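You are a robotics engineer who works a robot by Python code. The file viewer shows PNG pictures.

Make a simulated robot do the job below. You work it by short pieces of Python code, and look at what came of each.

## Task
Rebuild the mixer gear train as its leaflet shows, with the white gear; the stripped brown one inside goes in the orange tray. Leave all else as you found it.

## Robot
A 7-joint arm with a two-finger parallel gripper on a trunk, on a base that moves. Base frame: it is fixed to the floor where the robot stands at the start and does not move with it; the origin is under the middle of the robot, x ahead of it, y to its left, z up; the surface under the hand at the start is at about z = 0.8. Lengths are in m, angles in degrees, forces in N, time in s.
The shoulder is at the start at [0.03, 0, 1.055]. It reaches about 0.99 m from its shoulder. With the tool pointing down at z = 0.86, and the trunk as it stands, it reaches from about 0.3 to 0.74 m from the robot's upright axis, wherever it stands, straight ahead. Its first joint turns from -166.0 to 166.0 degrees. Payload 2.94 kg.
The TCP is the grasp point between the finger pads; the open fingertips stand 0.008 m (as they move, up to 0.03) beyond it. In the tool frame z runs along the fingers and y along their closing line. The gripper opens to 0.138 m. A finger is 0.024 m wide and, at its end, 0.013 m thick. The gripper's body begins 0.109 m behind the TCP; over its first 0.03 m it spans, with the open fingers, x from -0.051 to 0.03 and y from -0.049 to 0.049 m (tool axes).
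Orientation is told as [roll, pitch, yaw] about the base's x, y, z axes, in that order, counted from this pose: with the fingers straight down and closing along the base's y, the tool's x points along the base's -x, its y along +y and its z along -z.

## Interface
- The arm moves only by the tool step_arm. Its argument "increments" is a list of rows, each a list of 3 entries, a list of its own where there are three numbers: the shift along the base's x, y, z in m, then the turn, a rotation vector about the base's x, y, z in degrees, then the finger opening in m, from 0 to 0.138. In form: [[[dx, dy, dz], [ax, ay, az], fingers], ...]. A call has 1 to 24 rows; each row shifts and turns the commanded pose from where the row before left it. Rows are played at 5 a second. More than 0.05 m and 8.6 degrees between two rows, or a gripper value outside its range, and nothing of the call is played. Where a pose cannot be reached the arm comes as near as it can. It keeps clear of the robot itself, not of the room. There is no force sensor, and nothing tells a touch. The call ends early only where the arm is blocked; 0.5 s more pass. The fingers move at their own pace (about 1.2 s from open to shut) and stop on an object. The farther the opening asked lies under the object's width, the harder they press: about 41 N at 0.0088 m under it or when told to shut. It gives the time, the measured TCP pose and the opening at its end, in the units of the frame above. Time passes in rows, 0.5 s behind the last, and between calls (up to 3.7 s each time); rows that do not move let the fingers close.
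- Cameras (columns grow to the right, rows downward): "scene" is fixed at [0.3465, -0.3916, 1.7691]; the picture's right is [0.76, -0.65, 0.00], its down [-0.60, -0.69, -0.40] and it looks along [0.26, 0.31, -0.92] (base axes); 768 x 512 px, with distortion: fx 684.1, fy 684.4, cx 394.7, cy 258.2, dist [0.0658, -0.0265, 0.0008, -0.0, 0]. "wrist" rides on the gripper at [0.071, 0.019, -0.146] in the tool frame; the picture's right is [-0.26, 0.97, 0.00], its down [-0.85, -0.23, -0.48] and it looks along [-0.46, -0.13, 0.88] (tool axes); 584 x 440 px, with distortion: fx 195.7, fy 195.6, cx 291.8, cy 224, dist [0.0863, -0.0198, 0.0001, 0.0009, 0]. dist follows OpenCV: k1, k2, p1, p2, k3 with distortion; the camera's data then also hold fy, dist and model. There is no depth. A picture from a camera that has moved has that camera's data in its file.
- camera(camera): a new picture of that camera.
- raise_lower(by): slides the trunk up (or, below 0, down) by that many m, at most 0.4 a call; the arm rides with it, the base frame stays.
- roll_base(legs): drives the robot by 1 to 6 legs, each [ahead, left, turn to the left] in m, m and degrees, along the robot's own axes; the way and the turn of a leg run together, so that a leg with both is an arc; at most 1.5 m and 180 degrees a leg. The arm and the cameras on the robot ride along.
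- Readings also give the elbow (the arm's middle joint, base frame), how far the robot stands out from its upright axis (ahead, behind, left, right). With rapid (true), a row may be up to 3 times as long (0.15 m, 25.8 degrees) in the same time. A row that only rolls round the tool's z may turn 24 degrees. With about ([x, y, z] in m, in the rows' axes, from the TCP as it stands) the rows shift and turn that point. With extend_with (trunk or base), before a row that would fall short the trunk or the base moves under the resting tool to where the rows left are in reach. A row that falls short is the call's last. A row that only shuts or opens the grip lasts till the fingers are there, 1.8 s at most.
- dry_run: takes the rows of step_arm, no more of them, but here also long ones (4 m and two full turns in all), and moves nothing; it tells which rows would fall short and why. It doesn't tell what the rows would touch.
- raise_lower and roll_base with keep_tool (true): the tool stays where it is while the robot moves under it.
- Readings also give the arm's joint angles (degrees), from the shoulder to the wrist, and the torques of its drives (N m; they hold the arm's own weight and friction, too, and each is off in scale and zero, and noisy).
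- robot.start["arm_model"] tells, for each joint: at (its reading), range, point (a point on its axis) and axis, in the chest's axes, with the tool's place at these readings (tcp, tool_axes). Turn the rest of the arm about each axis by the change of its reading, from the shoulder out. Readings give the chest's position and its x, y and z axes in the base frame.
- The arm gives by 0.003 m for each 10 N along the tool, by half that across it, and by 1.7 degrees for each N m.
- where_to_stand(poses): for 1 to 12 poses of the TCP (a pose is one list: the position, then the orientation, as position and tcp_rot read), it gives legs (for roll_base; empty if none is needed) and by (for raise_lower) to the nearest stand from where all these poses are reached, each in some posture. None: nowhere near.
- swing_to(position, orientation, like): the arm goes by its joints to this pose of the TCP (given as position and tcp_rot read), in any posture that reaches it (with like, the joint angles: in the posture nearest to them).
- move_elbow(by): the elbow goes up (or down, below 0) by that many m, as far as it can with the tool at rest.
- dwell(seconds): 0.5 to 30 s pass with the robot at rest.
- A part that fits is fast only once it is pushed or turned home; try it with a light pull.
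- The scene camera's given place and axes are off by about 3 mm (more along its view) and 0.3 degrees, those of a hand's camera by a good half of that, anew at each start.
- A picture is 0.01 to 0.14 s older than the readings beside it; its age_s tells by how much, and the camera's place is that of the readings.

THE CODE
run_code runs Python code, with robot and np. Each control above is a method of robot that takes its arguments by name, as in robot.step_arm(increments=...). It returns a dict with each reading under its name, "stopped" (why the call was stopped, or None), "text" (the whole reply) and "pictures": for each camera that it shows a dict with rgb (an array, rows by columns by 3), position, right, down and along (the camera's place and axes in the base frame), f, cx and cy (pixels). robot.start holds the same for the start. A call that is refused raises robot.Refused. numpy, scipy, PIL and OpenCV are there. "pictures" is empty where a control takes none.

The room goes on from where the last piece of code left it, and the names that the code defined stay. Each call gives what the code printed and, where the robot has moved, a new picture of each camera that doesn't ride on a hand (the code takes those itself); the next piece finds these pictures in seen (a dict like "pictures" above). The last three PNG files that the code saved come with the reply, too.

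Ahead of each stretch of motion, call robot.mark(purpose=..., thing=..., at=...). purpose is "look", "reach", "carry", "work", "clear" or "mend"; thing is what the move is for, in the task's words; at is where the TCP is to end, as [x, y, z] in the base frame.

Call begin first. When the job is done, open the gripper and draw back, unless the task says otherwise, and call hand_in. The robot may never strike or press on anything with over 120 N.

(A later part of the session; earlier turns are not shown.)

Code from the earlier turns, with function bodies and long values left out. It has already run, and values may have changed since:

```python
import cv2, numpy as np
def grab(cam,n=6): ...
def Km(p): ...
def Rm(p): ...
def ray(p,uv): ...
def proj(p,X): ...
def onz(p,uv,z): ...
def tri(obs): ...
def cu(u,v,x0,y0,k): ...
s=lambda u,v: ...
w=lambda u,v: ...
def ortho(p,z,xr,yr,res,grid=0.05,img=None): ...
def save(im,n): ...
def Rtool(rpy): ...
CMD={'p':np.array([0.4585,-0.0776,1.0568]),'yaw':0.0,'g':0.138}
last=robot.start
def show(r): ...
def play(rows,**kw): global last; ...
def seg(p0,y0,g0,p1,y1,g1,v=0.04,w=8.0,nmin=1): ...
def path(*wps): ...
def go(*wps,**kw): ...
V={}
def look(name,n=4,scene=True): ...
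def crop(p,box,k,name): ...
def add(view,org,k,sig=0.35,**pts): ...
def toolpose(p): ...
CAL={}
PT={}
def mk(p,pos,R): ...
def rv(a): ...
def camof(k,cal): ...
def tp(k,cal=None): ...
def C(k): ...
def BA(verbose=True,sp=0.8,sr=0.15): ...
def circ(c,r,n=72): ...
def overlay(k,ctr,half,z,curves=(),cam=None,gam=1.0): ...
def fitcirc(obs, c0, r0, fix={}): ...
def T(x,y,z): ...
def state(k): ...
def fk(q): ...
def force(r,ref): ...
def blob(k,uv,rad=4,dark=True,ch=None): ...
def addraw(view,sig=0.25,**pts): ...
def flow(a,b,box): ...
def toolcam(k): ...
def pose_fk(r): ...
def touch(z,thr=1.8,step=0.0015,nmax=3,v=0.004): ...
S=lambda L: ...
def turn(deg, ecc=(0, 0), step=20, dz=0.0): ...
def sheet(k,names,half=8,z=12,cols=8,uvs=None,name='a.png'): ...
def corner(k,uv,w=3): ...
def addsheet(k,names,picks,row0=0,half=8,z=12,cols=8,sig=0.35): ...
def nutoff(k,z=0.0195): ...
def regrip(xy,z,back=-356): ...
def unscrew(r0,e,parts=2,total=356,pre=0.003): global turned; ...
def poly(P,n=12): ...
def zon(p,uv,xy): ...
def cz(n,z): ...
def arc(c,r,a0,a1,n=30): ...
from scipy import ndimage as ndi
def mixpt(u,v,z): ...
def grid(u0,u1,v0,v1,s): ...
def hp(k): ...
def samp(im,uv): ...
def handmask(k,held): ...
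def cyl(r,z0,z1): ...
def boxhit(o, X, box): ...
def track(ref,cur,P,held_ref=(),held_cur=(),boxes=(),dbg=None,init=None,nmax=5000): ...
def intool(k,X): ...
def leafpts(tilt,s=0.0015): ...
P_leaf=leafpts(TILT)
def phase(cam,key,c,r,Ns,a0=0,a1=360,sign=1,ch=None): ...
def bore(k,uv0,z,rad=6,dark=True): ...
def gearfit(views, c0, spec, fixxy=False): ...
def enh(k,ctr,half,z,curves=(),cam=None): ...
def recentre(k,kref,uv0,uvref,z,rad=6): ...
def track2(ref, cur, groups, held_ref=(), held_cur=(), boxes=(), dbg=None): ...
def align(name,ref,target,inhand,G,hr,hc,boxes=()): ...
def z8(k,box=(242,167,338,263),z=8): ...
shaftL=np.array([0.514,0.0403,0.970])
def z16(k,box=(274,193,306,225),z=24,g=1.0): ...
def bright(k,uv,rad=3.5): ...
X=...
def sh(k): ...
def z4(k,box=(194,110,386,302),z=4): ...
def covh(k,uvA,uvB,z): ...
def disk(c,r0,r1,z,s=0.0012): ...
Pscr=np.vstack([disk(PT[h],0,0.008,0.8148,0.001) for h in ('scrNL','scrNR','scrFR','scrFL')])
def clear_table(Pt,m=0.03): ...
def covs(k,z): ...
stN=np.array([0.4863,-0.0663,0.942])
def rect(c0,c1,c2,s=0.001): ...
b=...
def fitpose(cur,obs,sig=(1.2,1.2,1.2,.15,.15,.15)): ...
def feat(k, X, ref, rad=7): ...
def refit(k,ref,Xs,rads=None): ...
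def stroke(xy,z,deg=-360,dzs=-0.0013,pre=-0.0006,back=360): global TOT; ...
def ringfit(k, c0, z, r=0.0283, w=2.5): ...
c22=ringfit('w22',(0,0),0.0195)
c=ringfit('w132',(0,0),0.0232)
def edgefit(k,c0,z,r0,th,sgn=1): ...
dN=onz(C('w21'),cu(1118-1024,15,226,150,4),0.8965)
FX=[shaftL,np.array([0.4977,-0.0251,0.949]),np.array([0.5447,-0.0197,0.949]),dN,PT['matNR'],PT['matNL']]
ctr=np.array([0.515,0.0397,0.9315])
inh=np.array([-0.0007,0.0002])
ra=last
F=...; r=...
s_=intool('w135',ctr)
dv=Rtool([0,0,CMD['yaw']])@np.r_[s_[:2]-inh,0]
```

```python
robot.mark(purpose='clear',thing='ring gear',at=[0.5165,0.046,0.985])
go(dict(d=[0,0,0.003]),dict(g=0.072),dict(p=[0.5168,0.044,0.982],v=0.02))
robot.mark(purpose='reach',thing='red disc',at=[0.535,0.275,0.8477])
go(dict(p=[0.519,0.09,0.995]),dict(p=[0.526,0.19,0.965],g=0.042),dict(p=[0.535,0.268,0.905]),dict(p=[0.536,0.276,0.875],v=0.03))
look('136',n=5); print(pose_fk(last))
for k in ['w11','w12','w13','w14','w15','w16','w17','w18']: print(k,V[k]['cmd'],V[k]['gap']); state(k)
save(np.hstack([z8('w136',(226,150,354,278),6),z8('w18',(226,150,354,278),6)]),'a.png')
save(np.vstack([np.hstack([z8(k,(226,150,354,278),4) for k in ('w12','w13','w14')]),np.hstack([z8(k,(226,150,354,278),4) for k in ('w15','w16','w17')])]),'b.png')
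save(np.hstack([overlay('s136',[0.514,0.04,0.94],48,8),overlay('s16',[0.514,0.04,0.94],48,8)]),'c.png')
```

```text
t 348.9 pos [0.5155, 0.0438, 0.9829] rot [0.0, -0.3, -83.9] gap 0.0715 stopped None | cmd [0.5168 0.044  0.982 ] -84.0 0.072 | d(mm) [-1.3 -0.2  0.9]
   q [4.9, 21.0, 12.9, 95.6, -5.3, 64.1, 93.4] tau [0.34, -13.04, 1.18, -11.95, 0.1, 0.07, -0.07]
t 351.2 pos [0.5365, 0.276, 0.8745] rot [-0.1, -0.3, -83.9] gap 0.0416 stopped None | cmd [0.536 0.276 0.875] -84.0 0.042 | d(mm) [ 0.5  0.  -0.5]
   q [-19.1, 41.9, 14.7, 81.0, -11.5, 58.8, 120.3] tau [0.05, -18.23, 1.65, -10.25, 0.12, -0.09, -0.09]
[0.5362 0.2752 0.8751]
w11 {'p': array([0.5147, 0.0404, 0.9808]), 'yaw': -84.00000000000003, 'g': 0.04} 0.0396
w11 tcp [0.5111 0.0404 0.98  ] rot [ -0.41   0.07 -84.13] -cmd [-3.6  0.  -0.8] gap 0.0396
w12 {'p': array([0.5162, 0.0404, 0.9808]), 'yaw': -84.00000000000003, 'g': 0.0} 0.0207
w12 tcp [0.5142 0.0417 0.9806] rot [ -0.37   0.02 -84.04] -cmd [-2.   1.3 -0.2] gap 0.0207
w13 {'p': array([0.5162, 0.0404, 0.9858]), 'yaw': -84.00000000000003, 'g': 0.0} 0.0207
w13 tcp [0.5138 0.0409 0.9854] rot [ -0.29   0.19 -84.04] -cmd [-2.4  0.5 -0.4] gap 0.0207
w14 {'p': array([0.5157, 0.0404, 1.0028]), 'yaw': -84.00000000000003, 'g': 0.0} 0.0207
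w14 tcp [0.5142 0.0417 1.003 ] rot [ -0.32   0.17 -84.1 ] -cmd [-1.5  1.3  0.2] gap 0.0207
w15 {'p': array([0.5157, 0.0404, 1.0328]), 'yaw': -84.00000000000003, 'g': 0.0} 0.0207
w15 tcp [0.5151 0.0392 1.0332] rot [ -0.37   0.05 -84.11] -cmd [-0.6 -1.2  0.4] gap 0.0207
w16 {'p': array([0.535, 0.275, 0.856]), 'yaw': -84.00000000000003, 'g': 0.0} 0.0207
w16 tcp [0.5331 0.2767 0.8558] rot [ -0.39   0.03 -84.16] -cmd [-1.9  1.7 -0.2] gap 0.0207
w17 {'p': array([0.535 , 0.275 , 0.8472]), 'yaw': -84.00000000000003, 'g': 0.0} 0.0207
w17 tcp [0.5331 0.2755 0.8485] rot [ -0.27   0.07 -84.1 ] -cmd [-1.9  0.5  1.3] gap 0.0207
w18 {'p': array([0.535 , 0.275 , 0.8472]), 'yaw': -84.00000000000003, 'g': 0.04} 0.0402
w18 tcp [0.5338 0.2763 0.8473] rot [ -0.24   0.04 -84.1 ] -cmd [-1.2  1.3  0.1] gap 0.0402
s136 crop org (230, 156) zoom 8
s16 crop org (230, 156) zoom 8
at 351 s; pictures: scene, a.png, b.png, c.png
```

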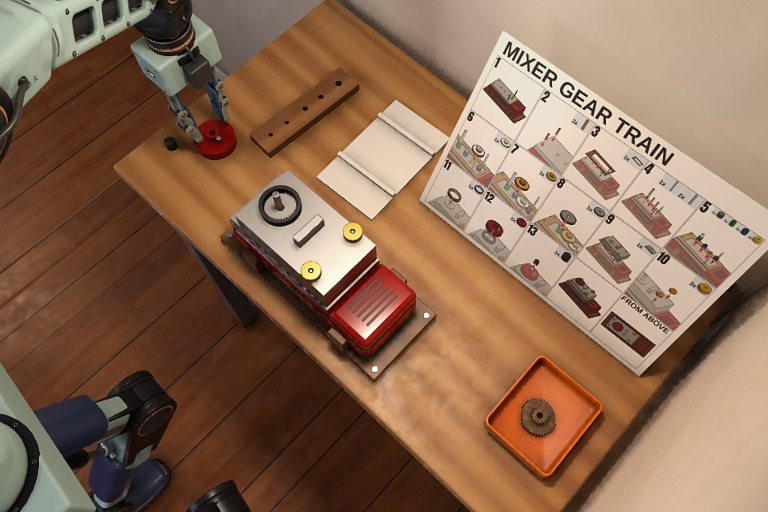

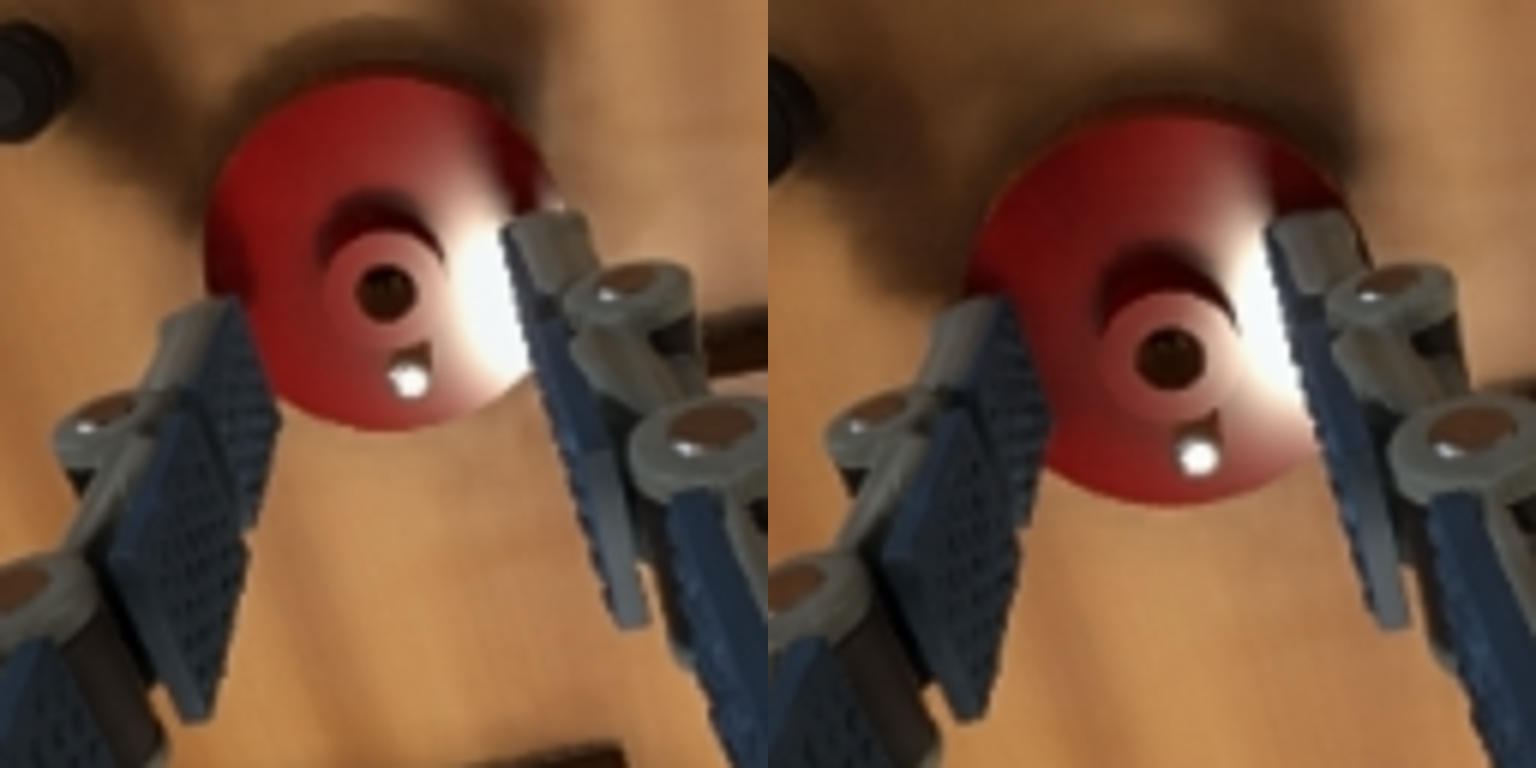

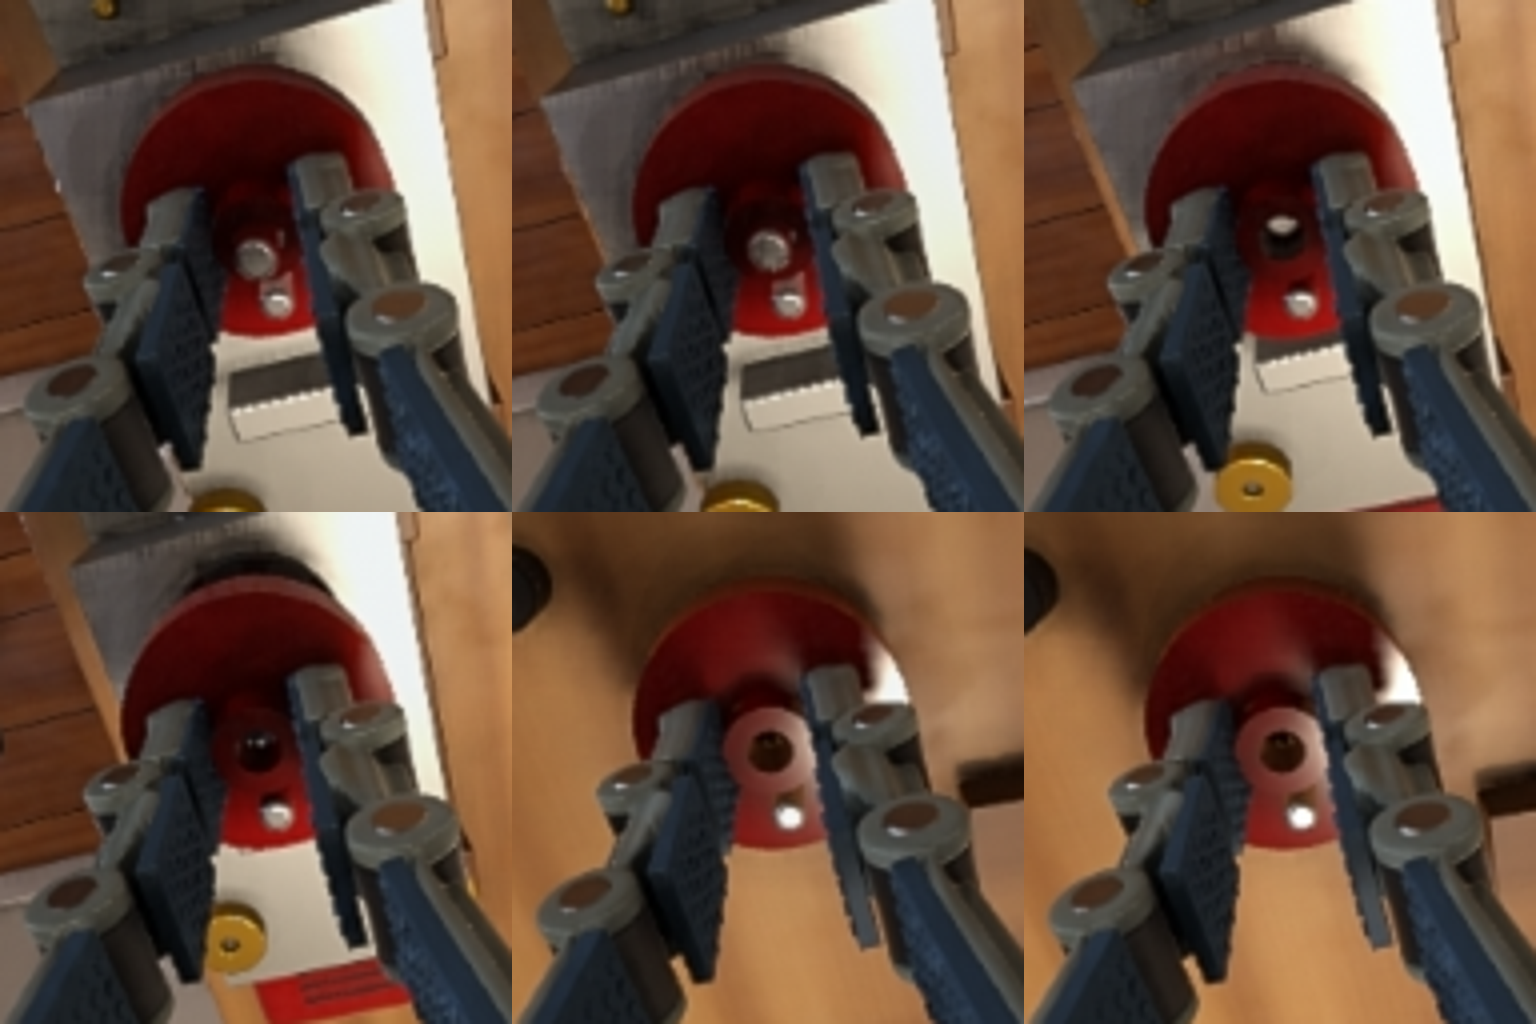

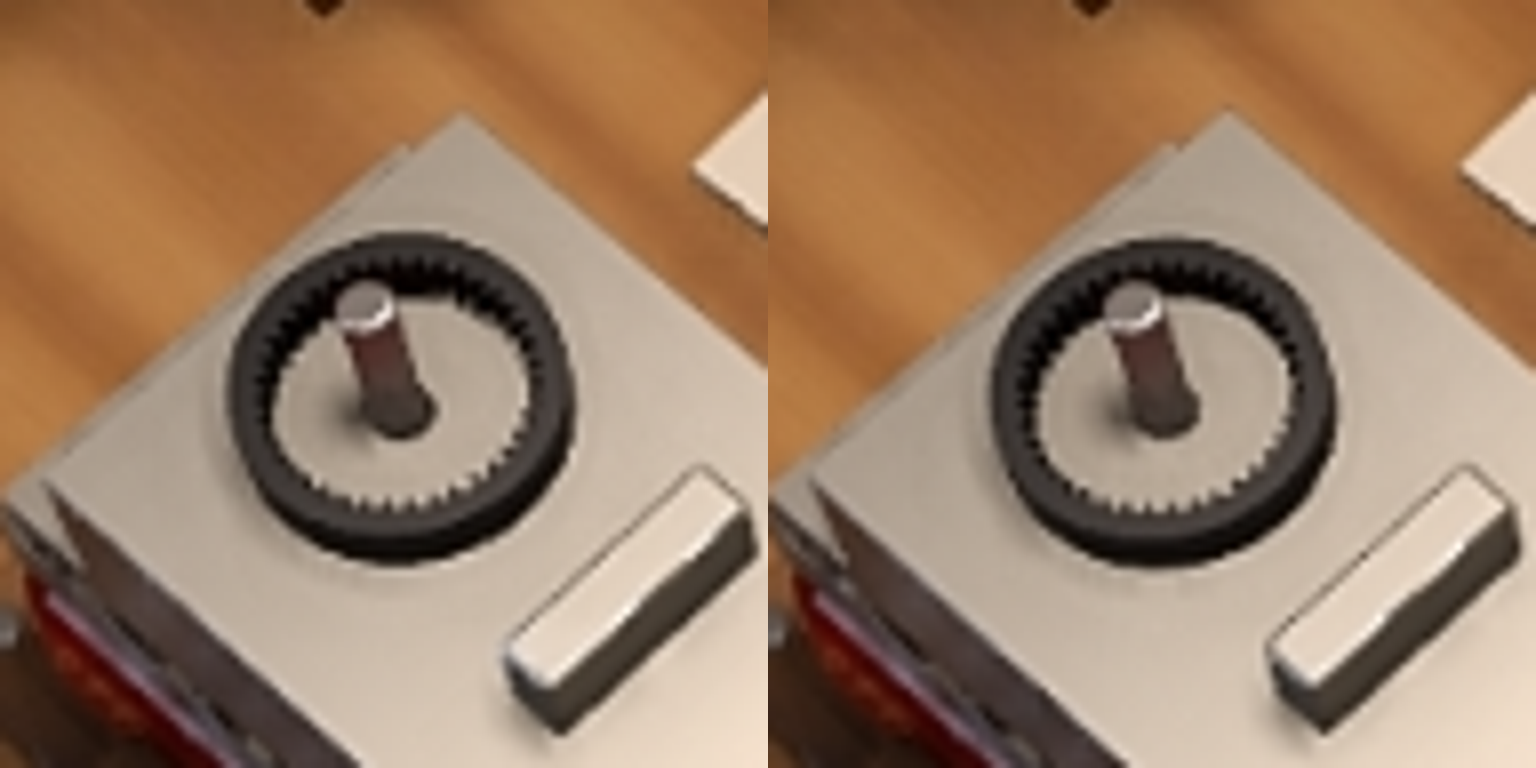

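```python
uv17=blob('w17',cu(1281-1024,751-512,226,150,4),7); uv136=blob('w136',cu(386,294,226,150,6),6.5); uv18=blob('w18',cu(1170-768,358,226,150,6),7)
X=tri([('w136',uv136),('w18',uv18),('s130',blob('s130',(211.5,133.5),3.5))]); print(X)
zh=0.0195
b17=onz(toolcam('w17'),uv17,zh); b=onz(toolcam('w136'),uv136,zh+pose_fk(last)[2]-0.8485); print(b17,b)
dv=Rtool([0,0,CMD['yaw']])@np.r_[(b-b17)[:2],0]; print(dv)
go(dict(p=[CMD['p'][0]+dv[0]*0.8,CMD['p'][1]+dv[1]*0.8,0.8478],g=0.036,v=0.012))
look('137',n=5,scene=False); print(pose_fk(last))
b=bore('w137',uv17,zh+pose_fk(last)[2]-0.8485,7); dv=Rtool([0,0,CMD['yaw']])@np.r_[(b-b17)[:2],0]; print(b,dv)
save(np.hstack([z8('w137'),z8('w18')]),'a.png')
```

```text
Traceback (most recent call last):
  File "code139", line 2, in <module>
    X=tri([('w136',uv136),('w18',uv18),('s130',blob('s130',(211.5,133.5),3.5))]); print(X)
  File "code3", line 20, in tri
    o,d=ray(p,uv); M=np.eye(3)-np.outer(d,d); A+=M;b+=M@o
        ~~~^^^^^^
  File "code3", line 8, in ray
    n=cv2.undistortPointsIter(np.array([[uv]],float),Km(p),np.array(p['dist'],float),None,None,(3,100,1e-10))[0,0]
                                                     ~~^^^
  File "code3", line 4, in Km
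    def Km(p): return np.array([[p['f'],0,p['cx']],[0,p['fy'],p['cy']],[0,0,1.]])
                                 ~^^^^^
TypeError: string indices must be integers, not 'str'
at 351 s; pictures: none, as the robot has not moved
```

```python
X=tri([(C('w136'),uv136),(C('w18'),uv18),(C('s130'),blob('s130',(211.5,133.5),3.5))]); print(X)
zh=0.0195
b17=onz(toolcam('w17'),uv17,zh); b=onz(toolcam('w136'),uv136,zh+pose_fk(last)[2]-0.8485); print(b17,b)
dv=Rtool([0,0,CMD['yaw']])@np.r_[(b-b17)[:2],0]; print(dv)
assert np.linalg.norm(dv)<0.006
go(dict(p=[CMD['p'][0]+dv[0]*0.8,CMD['p'][1]+dv[1]*0.8,0.8478],g=0.036,v=0.012))
look('137',n=5,scene=False); print(pose_fk(last))
b=bore('w137',uv17,zh+pose_fk(last)[2]-0.8485,7); dv=Rtool([0,0,CMD['yaw']])@np.r_[(b-b17)[:2],0]; print(b,dv)
save(np.hstack([z8('w137'),z8('w18')]),'a.png')
```

```text
(array([0.5355, 0.2752, 0.8264]), [array([ 0.26, -0.31]), array([-0.42,  0.25]), array([ 0.31, -0.13])])
[-0.0001  0.0001  0.0195] [ 0.0008 -0.      0.0461]
[-0.0003  0.0009  0.    ]
t 352.4 pos [0.5349, 0.2758, 0.8498] rot [-0.1, -0.2, -83.9] gap 0.0357 stopped None | cmd [0.5358 0.2767 0.8478] -84.0 0.036 | d(mm) [-0.9 -0.9  2. ]
   q [-19.5, 43.6, 14.0, 82.3, -11.8, 55.6, 120.6] tau [-0.06, -17.84, 1.63, -10.95, 0.17, -0.02, -0.06]
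[0.5358 0.275  0.8505]
[0.0002 0.0013 0.0215] [0.0011 0.0004 0.    ]
at 352 s; pictures: scene, a.png
```

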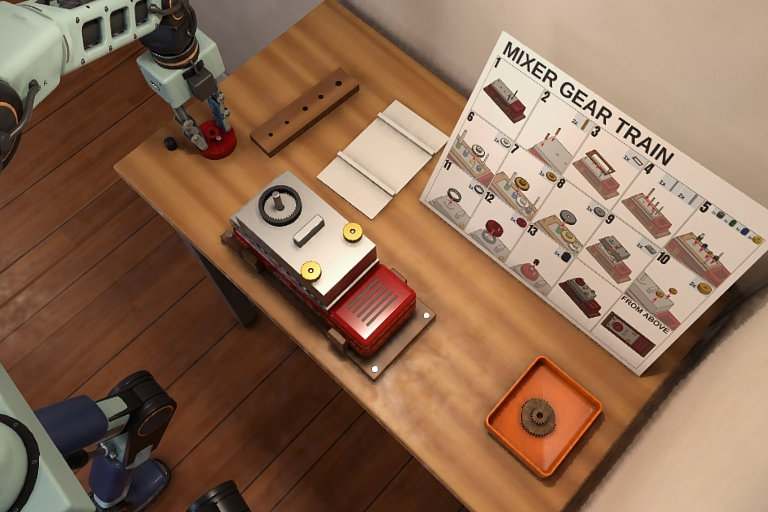

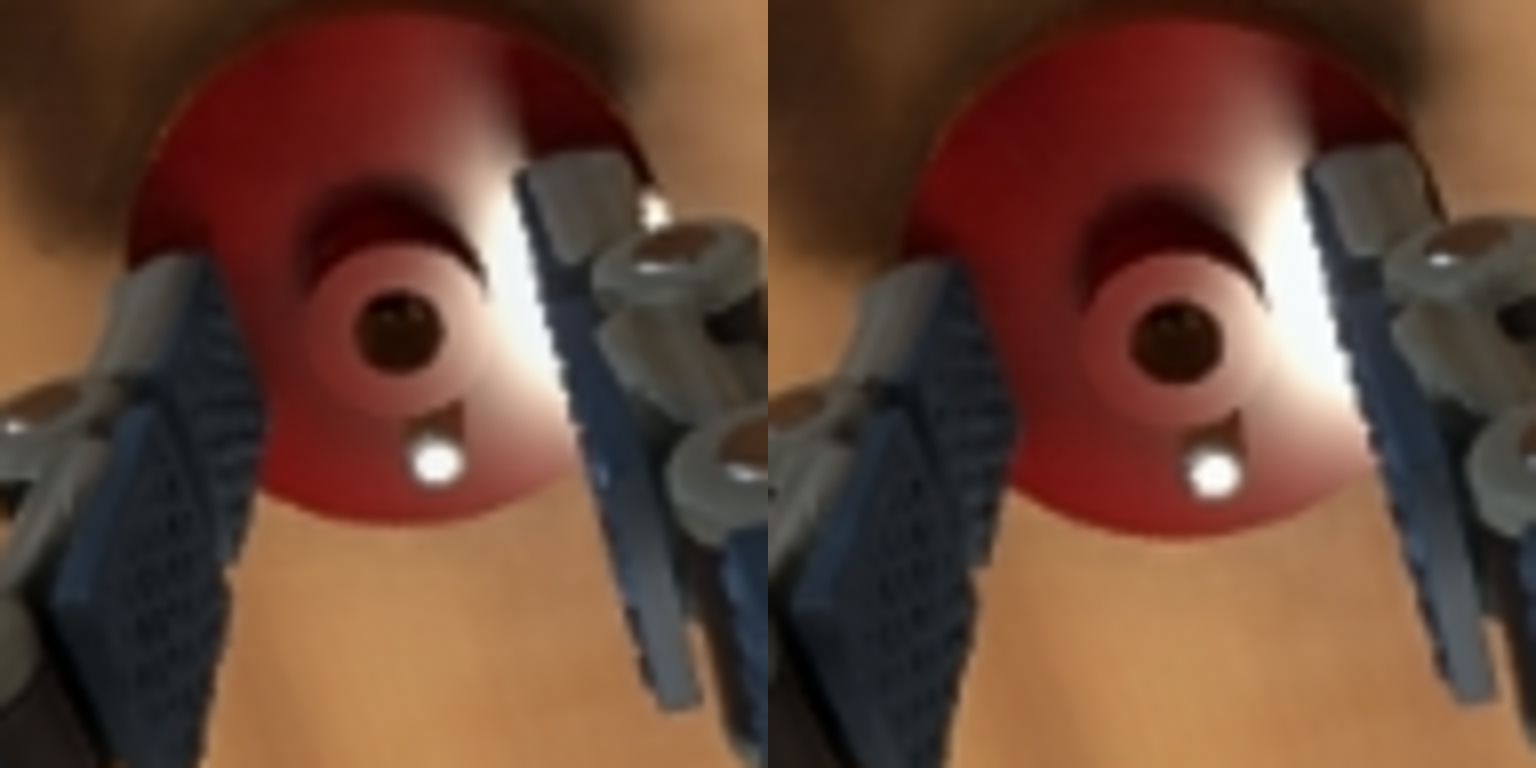

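```python
go(dict(d=dv*0.9+[0,0,-0.0015],g=0.028),dict(g=0.0))
look('138',n=5,scene=False); print(pose_fk(last)); zg=pose_fk(last)[2]
inD=bore('w138',uv17,0.0215+zg-0.8485,7); refD=onz(toolcam('w17'),uv17,0.0215); print(inD,refD)
save(np.hstack([z8('w138'),z8('w17')]),'a.png')
if abs(last['finger_gap']-0.0207)<0.0015:
    robot.mark(purpose='carry',thing='red disc',at=[0.5155,0.041,0.981])
    p=CMD['p']
    go(dict(p=[p[0],p[1]-0.002,0.88],v=0.02),dict(p=[0.53,0.225,0.97]),dict(p=[0.52,0.115,1.032]),dict(p=[0.5157,0.0414,1.033]),dict(p=[0.5157,0.0414,1.0235],v=0.006))
    look('139',n=5); print(pose_fk(last))
    save(np.hstack([V['w139']['rgb'],V['w15']['rgb']]),'b.png')
    save(np.hstack([overlay('s139',[0.514,0.04,0.97],48,8),overlay('s15',[0.514,0.04,0.97],48,8)]),'c.png')
```

```text
t 353.3 pos [0.5362, 0.2768, 0.8493] rot [-0.1, -0.3, -83.9] gap 0.0207 stopped None | cmd [0.5368 0.2771 0.8463] -84.0 0.0 | d(mm) [-0.6 -0.3  3. ]
   q [-19.6, 43.9, 14.0, 82.1, -11.8, 55.6, 120.6] tau [0.02, -18.04, 1.71, -10.46, 0.1, 0.09, -0.03]
[0.5357 0.2761 0.8486]
[-0.0011 -0.0001  0.0216] [-0.001  -0.0001  0.0215]
t 356.2 pos [0.514, 0.0383, 1.0246] rot [-0.1, -0.3, -84.0] gap 0.0207 stopped None | cmd [0.5157 0.0414 1.0235] -84.0 0.0 | d(mm) [-1.7 -3.1  1.1]
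   q [4.3, 18.6, 11.3, 92.0, -4.0, 69.9, 91.9] tau [0.35, -14.01, 1.17, -11.94, 0.22, -0.04, -0.09]
[0.514  0.0384 1.0247]
s139 crop org (227, 145) zoom 8
s15 crop org (227, 145) zoom 8
at 356 s; pictures: scene, a.png, b.png, c.png
```

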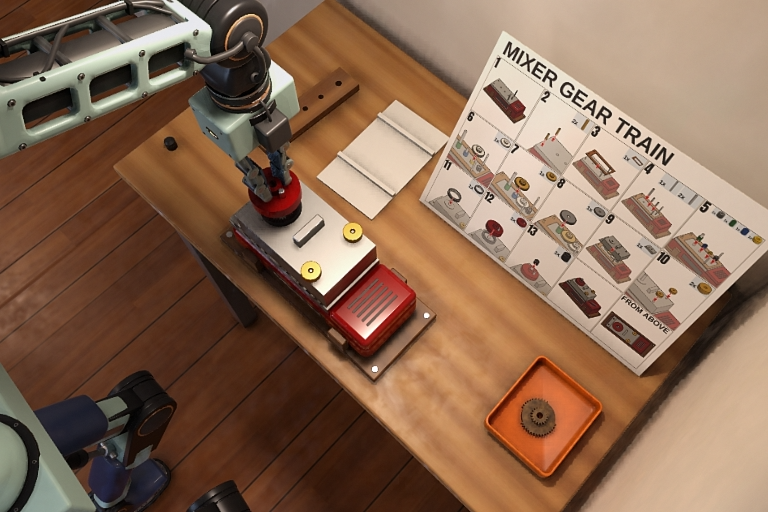

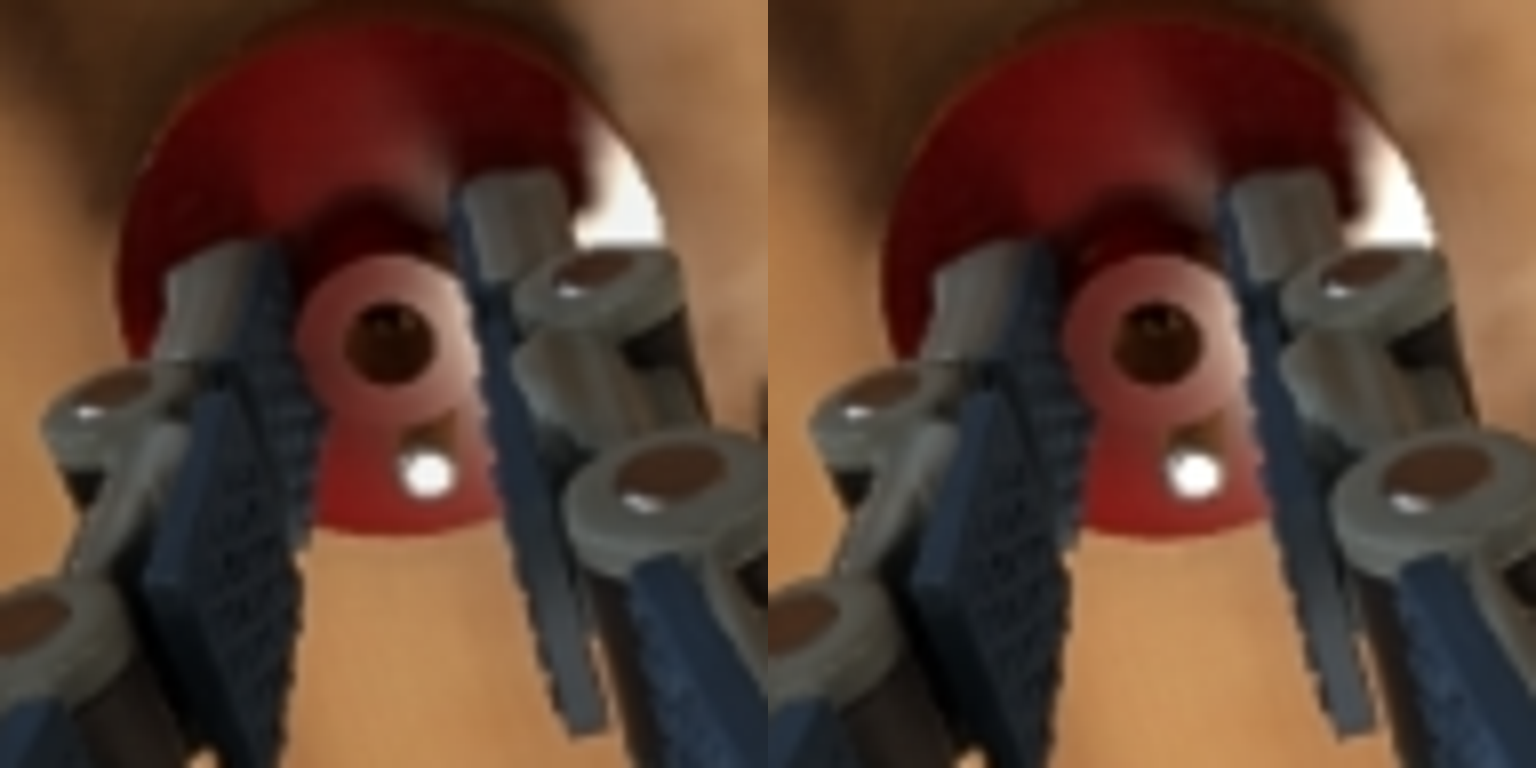

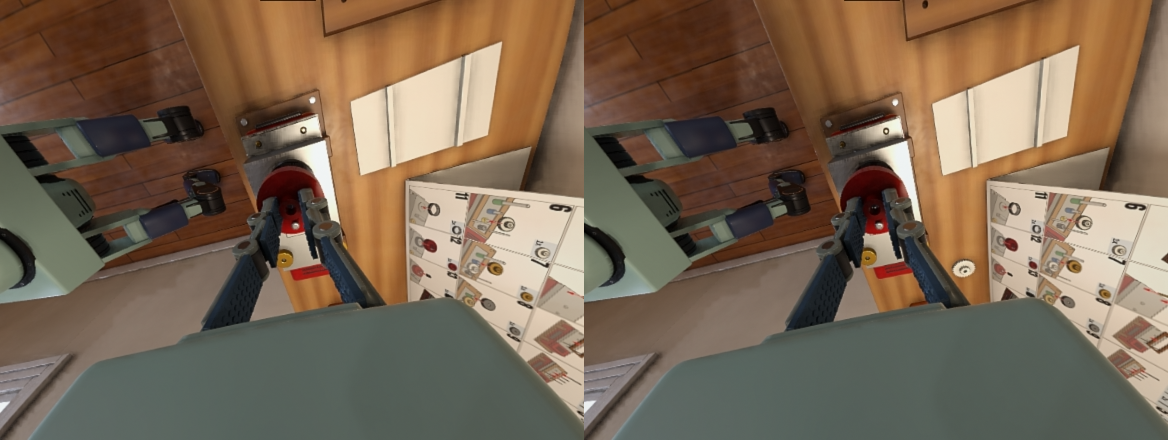

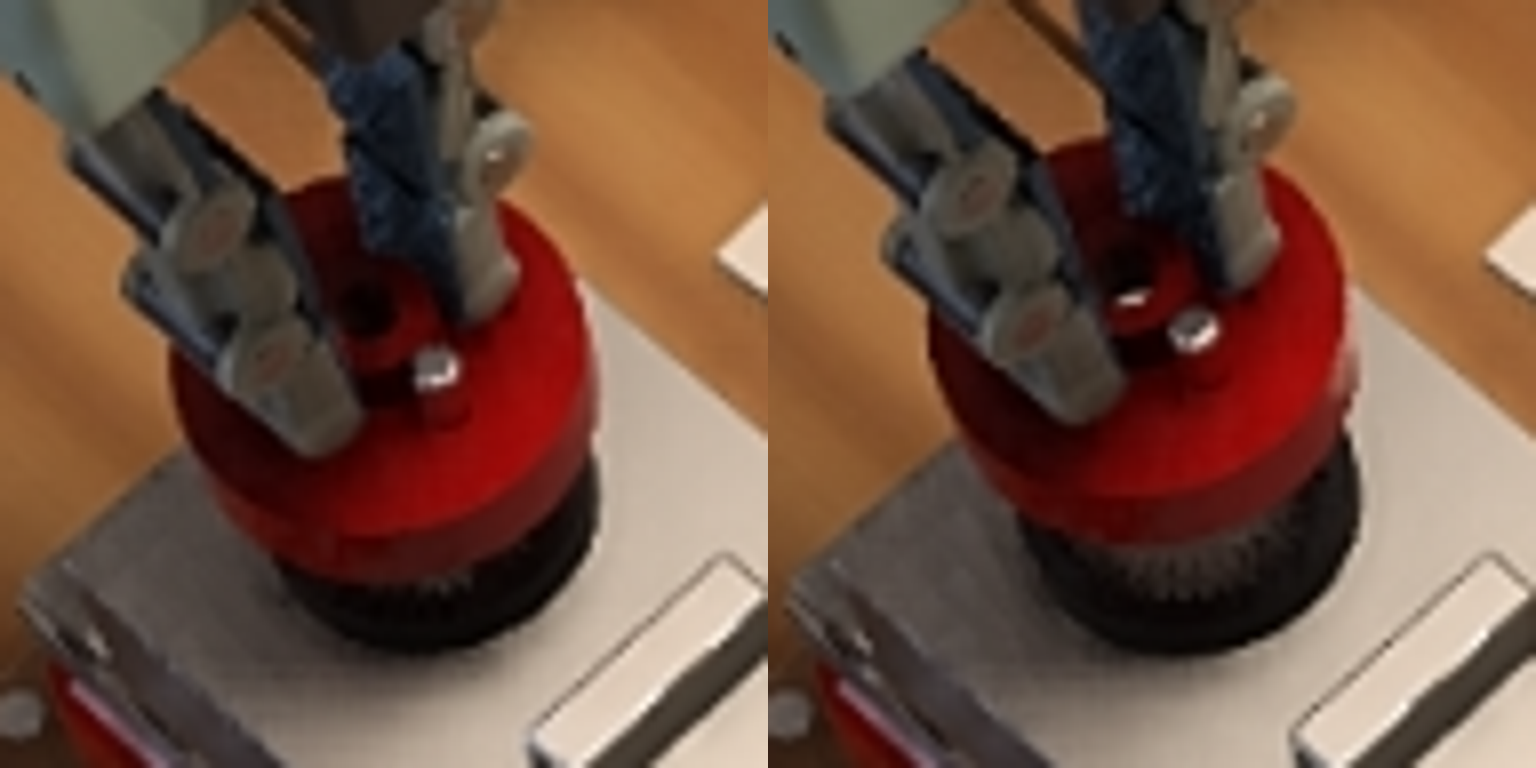

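```python
hd=[cyl(0.036,0.018,0.052)]
Pn=np.vstack([disk(stN,0,0.015,0.9445,0.0007)])
Pmat=np.vstack([disk(PT[h],0,0.012,0.802,0.001) for h in ('matNL','matNR','matFL','matFR')])
GD=[(P_leaf,1500),(Pscr,500),(Pn,500),(Pmat,600)]
for k in ('w139','w15','w13','w12'):
    CAL.pop(k,None); track2('w14',k,GD,hd,hd); state(k)
state('w14')
for k in ('w14','w13','w12','w139'): print(k,intool(k,shaftL))
save(np.hstack([overlay(k,(290,209),16,12,[circ(shaftL,0.004,16)]) for k in ('w14','w13','w12','w139')]),'a.png')
```

```text
track w14 -> w139 n 2563 ncc 0.986 d [-0.36  0.74  0.34  0.17  0.03  0.  ]
w139 tcp [0.5135 0.0398 1.0248] rot [ -0.33  -0.09 -84.03] -cmd [-2.2 -1.6  1.3] gap 0.0207
track w14 -> w15 n 2529 ncc 0.981 d [-0.13  1.77 -0.82  0.1   0.    0.01]
w15 tcp [0.515  0.041  1.0324] rot [ -0.36   0.15 -84.11] -cmd [-0.7  0.6 -0.4] gap 0.0207
track w14 -> w13 n 2555 ncc 0.987 d [ 0.37  0.95 -1.3   0.07  0.08 -0.03]
w13 tcp [0.5141 0.0418 0.9841] rot [ -0.36   0.27 -84.08] -cmd [-2.1  1.4 -1.7] gap 0.0207
track w14 -> w12 n 2532 ncc 0.988 d [ 0.03  0.59 -0.    0.14 -0.01 -0.05]
w12 tcp [0.5142 0.0423 0.9806] rot [ -0.35   0.16 -84.08] -cmd [-2.   1.9 -0.2] gap 0.0207
w14 tcp [0.5142 0.0417 1.003 ] rot [ -0.32   0.17 -84.1 ] -cmd [-1.5  1.3  0.2] gap 0.0207
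w14 [-0.0015 -0.0002  0.033 ]
w13 [-0.0016 -0.0002  0.0141]
w12 [-0.002  -0.0004  0.0106]
w139 [0.0005 0.0009 0.0548]
w14 crop org (274, 193) zoom 12
w13 crop org (274, 193) zoom 12
w12 crop org (274, 193) zoom 12
w139 crop org (274, 193) zoom 12
at 356 s; pictures: a.png
```

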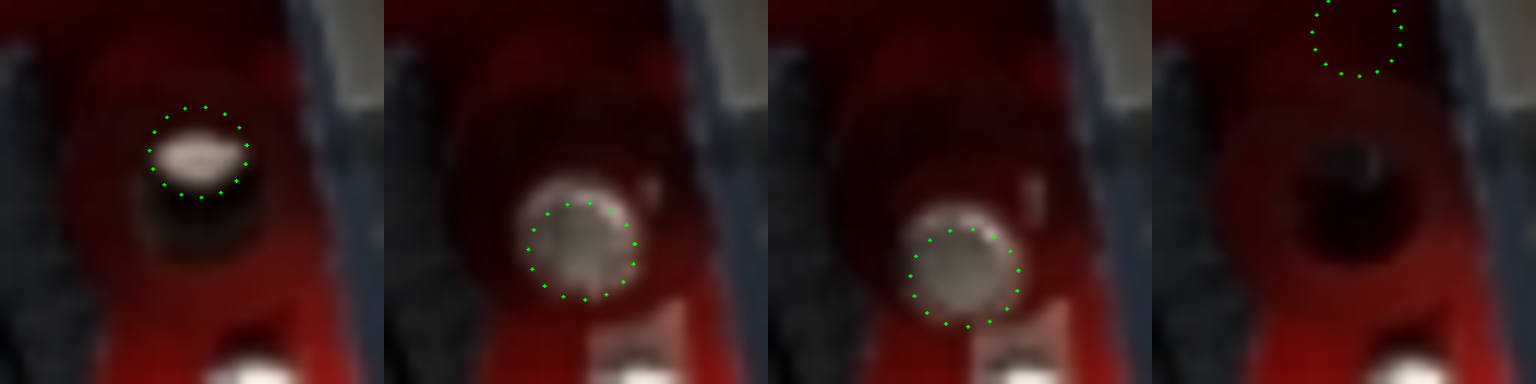

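```python
inD=np.array([-0.0015,-0.0002])
dv=Rtool([0,0,CMD['yaw']])@np.r_[intool('w139',shaftL)[:2]-inD,0]
go(dict(d=dv*0.8+[0,0,-0.003],n=2))
dv,s_=align('140','w14',shaftL,inD,GD,hd,hd)
```

```text
t 357.1 pos [0.5156, 0.0403, 1.0218] rot [-0.1, -0.2, -83.9] gap 0.0207 stopped None | cmd [0.5164 0.0431 1.0205] -84.0 0.0 | d(mm) [-0.8 -2.8  1.3]
   q [4.1, 19.0, 11.4, 92.0, -4.1, 69.5, 92.1] tau [0.12, -13.02, 0.36, -12.73, 0.14, 0.05, -0.12]
track w14 -> w140 n 2540 ncc 0.986 d [-0.15  1.17 -0.29  0.11  0.06  0.06]
   target in tool [-0.0016 -0.0004  0.0521] -> shift [-0.2  -0.13  0.  ] tcp [0.5145 0.042  1.0221]
at 357 s; pictures: scene
```

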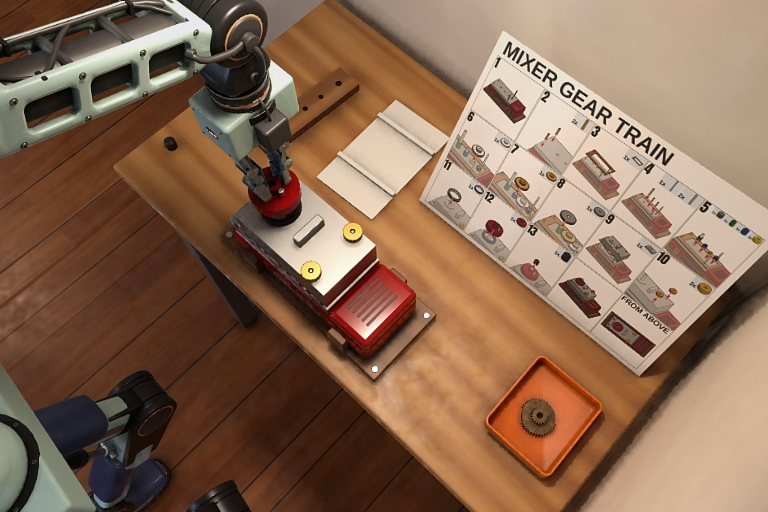

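```python
ra=last
for dz_ in (-0.0055,-0.006,-0.006):
    r=go(dict(d=[0,0,dz_],v=0.003)); F=force(r,ra); print(pose_fk(r))
    if F[2]<-3.5: break
dv,s_=align('141','w14',shaftL,inD,GD,hd,hd)
save(np.hstack([z16('w141'),z16('w14')]),'a.png')
```

```text
t 357.7 pos [0.5156, 0.0412, 1.0154] rot [-0.2, -0.3, -83.9] gap 0.0207 stopped None | cmd [0.5164 0.0431 1.015 ] -84.0 0.0 | d(mm) [-0.8 -1.9  0.4]
   q [3.9, 19.3, 11.3, 92.4, -4.2, 68.9, 92.4] tau [0.16, -13.47, 0.7, -12.24, 0.11, -0.02, -0.08]
   force by hand on thing ~ [-1.1  0.2  0.6] tau7 0.04
[0.5156 0.0415 1.0165]
t 358.4 pos [0.5145, 0.0417, 1.0108] rot [-0.1, -0.2, -83.9] gap 0.0207 stopped None | cmd [0.5164 0.0431 1.009 ] -84.0 0.0 | d(mm) [-1.9 -1.4  1.8]
   q [3.9, 19.5, 11.3, 93.0, -4.2, 68.0, 92.4] tau [0.26, -13.65, 0.92, -12.14, 0.07, -0.04, 0.01]
   force by hand on thing ~ [-1.4  0.2  0.9] tau7 0.13
[0.5158 0.0419 1.0113]
t 359.2 pos [0.5143, 0.0407, 1.0053] rot [-0.1, -0.2, -84.0] gap 0.0207 stopped None | cmd [0.5164 0.0431 1.003 ] -84.0 0.0 | d(mm) [-2.1 -2.4  2.3]
   q [3.9, 19.7, 11.2, 93.8, -4.2, 67.1, 92.3] tau [0.82, -13.43, 0.57, -12.1, 0.1, 0.07, -0.05]
   force by hand on thing ~ [-1.4 -0.6  0.6] tau7 0.07
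[0.5147 0.0414 1.0049]
track w14 -> w141 n 2558 ncc 0.99 d [-0.34  0.83  0.47 -0.   -0.05  0.12]
   target in tool [-0.0021 -0.0001  0.0357] -> shift [ 0.15 -0.61  0.  ] tcp [0.5141 0.0425 1.0057]
at 359 s; pictures: scene, a.png
```

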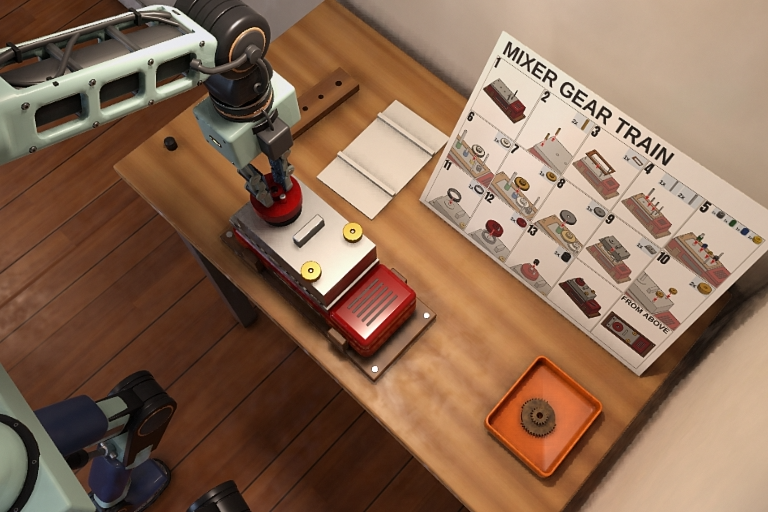

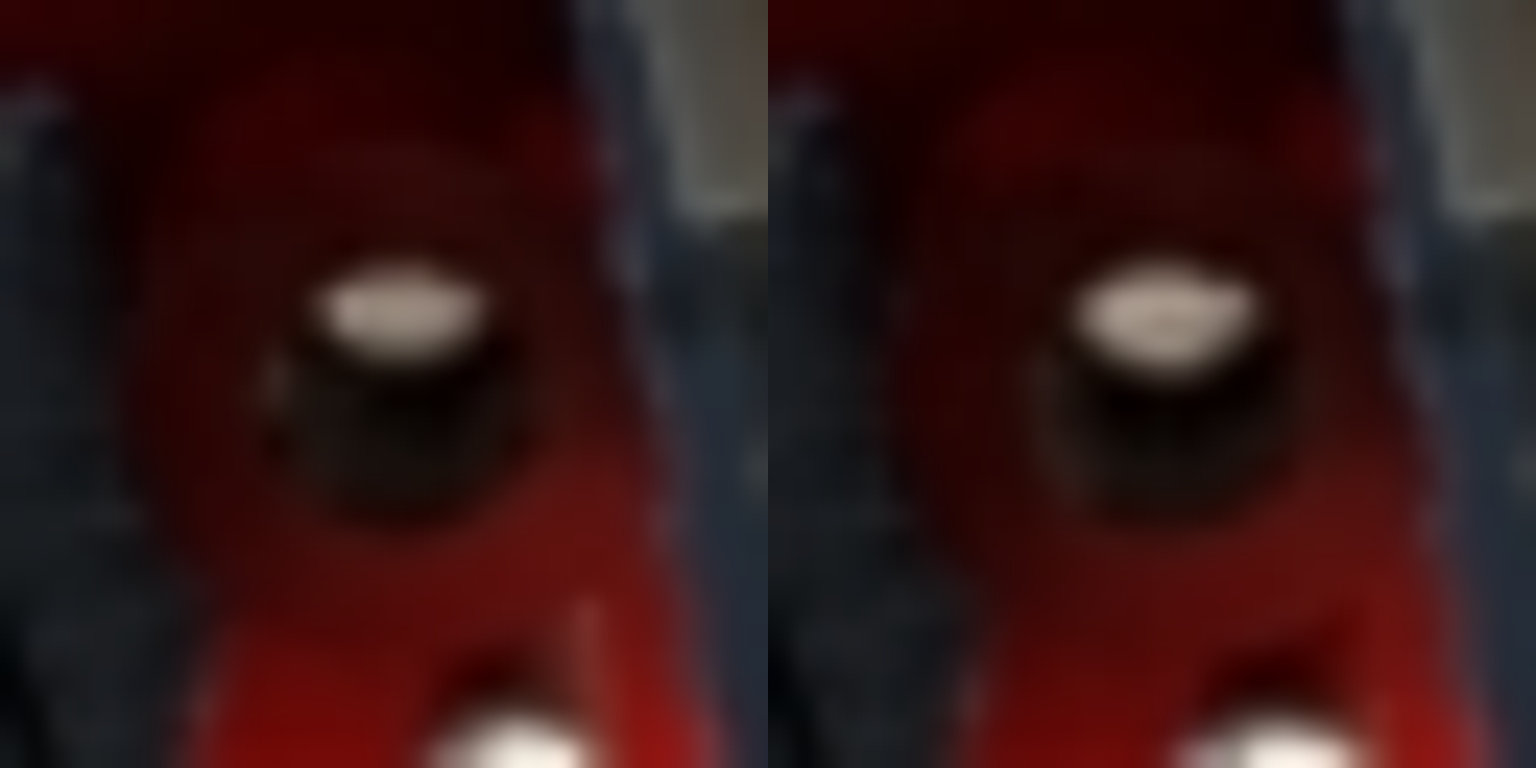

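```python
ra=last
r=go(dict(d=[0.0003,-0.0005,-0.011],v=0.004)); F=force(r,ra); print(pose_fk(r))
for dz_ in (-0.005,-0.005,-0.003,-0.002,-0.002,-0.002):
    if F[2]<-4.5: break
    r=go(dict(d=[0,0,dz_],v=0.003)); F=force(r,ra); print(pose_fk(r))
dv,s_=align('142','w12',shaftL,inD,GD,hd,hd); state('w12')
save(np.hstack([z8('w142'),z8('w12')]),'a.png')
save(np.hstack([overlay('s142',[0.514,0.04,0.95],48,8),overlay('s12',[0.514,0.04,0.95],48,8)]),'c.png')
```

```text
t 360.1 pos [0.5141, 0.0412, 0.9935] rot [-0.1, -0.2, -83.9] gap 0.0207 stopped None | cmd [0.5167 0.0426 0.992 ] -84.0 0.0 | d(mm) [-2.6 -1.4  1.5]
   q [3.8, 20.3, 11.0, 94.8, -4.3, 65.4, 92.4] tau [0.54, -13.66, 0.69, -12.13, 0.03, -0.08, -0.13]
   force by hand on thing ~ [0.1 0.3 0.3] tau7 -0.08
[0.5155 0.041  0.9939]
t 360.8 pos [0.5149, 0.0414, 0.988] rot [-0.1, -0.2, -83.9] gap 0.0207 stopped None | cmd [0.5167 0.0426 0.987 ] -84.0 0.0 | d(mm) [-1.8 -1.2  1. ]
   q [3.7, 20.6, 11.0, 95.3, -4.4, 64.6, 92.5] tau [0.19, -13.33, 0.55, -12.17, 0.02, -0.09, -0.13]
   force by hand on thing ~ [ 0.5  0.6 -0.3] tau7 -0.08
[0.5155 0.0418 0.9885]
t 361.6 pos [0.5168, 0.041, 0.9838] rot [-0.2, -0.2, -83.9] gap 0.0207 stopped None | cmd [0.5167 0.0426 0.982 ] -84.0 0.0 | d(mm) [ 0.1 -1.6  1.8]
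   q [3.7, 20.8, 10.9, 95.7, -4.5, 64.1, 92.5] tau [0.51, -14.37, 0.61, -12.97, -0.01, -0.13, -0.04]
   force by hand on thing ~ [0.7 0.3 1.8] tau7 0.01
[0.515  0.0407 0.9845]
t 362.0 pos [0.5153, 0.0412, 0.9819] rot [-0.3, -0.1, -84.0] gap 0.0207 stopped None | cmd [0.5167 0.0426 0.979 ] -84.0 0.0 | d(mm) [-1.4 -1.4  2.9]
   q [3.6, 21.1, 10.9, 95.7, -4.5, 63.9, 92.7] tau [-0.14, -13.53, 0.75, -13.65, 0.09, -0.33, 0.0]
   force by hand on thing ~ [2.9 1.3 0.2] tau7 0.05
[0.5155 0.0417 0.982 ]
t 362.4 pos [0.5154, 0.0414, 0.9811] rot [-0.2, 0.0, -84.0] gap 0.0207 stopped None | cmd [0.5167 0.0426 0.977 ] -84.0 0.0 | d(mm) [-1.3 -1.2  4.1]
   q [3.6, 21.1, 10.9, 95.8, -4.5, 63.6, 92.6] tau [0.61, -11.7, -0.05, -11.5, -0.33, -0.55, -0.05]
   force by hand on thing ~ [ 2.  -0.3 -4. ] tau7 0.0
[0.5162 0.0419 0.9814]
t 362.7 pos [0.5154, 0.0413, 0.9811] rot [-0.1, -0.2, -83.9] gap 0.0207 stopped None | cmd [0.5167 0.0426 0.975 ] -84.0 0.0 | d(mm) [-1.3 -1.3  6.1]
   q [3.6, 21.2, 10.9, 95.8, -4.5, 63.6, 92.6] tau [0.36, -9.93, 0.13, -10.04, -0.23, -0.56, -0.12]
   force by hand on thing ~ [ 1.6  0.2 -7.8] tau7 -0.07
[0.5161 0.0419 0.9805]
track w12 -> w142 n 2551 ncc 0.993 d [ 0.5   0.41  0.79  0.    0.02 -0.08]
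   target in tool [-0.0028 -0.0008  0.0115] -> shift [-0.47 -1.39  0.  ] tcp [0.5146 0.0432 0.9815]
w12 tcp [0.5142 0.0423 0.9806] rot [ -0.35   0.16 -84.08] -cmd [-2.   1.9 -0.2] gap 0.0207
s142 crop org (229, 152) zoom 8
s12 crop org (229, 152) zoom 8
at 363 s; pictures: scene, a.png, c.png
```

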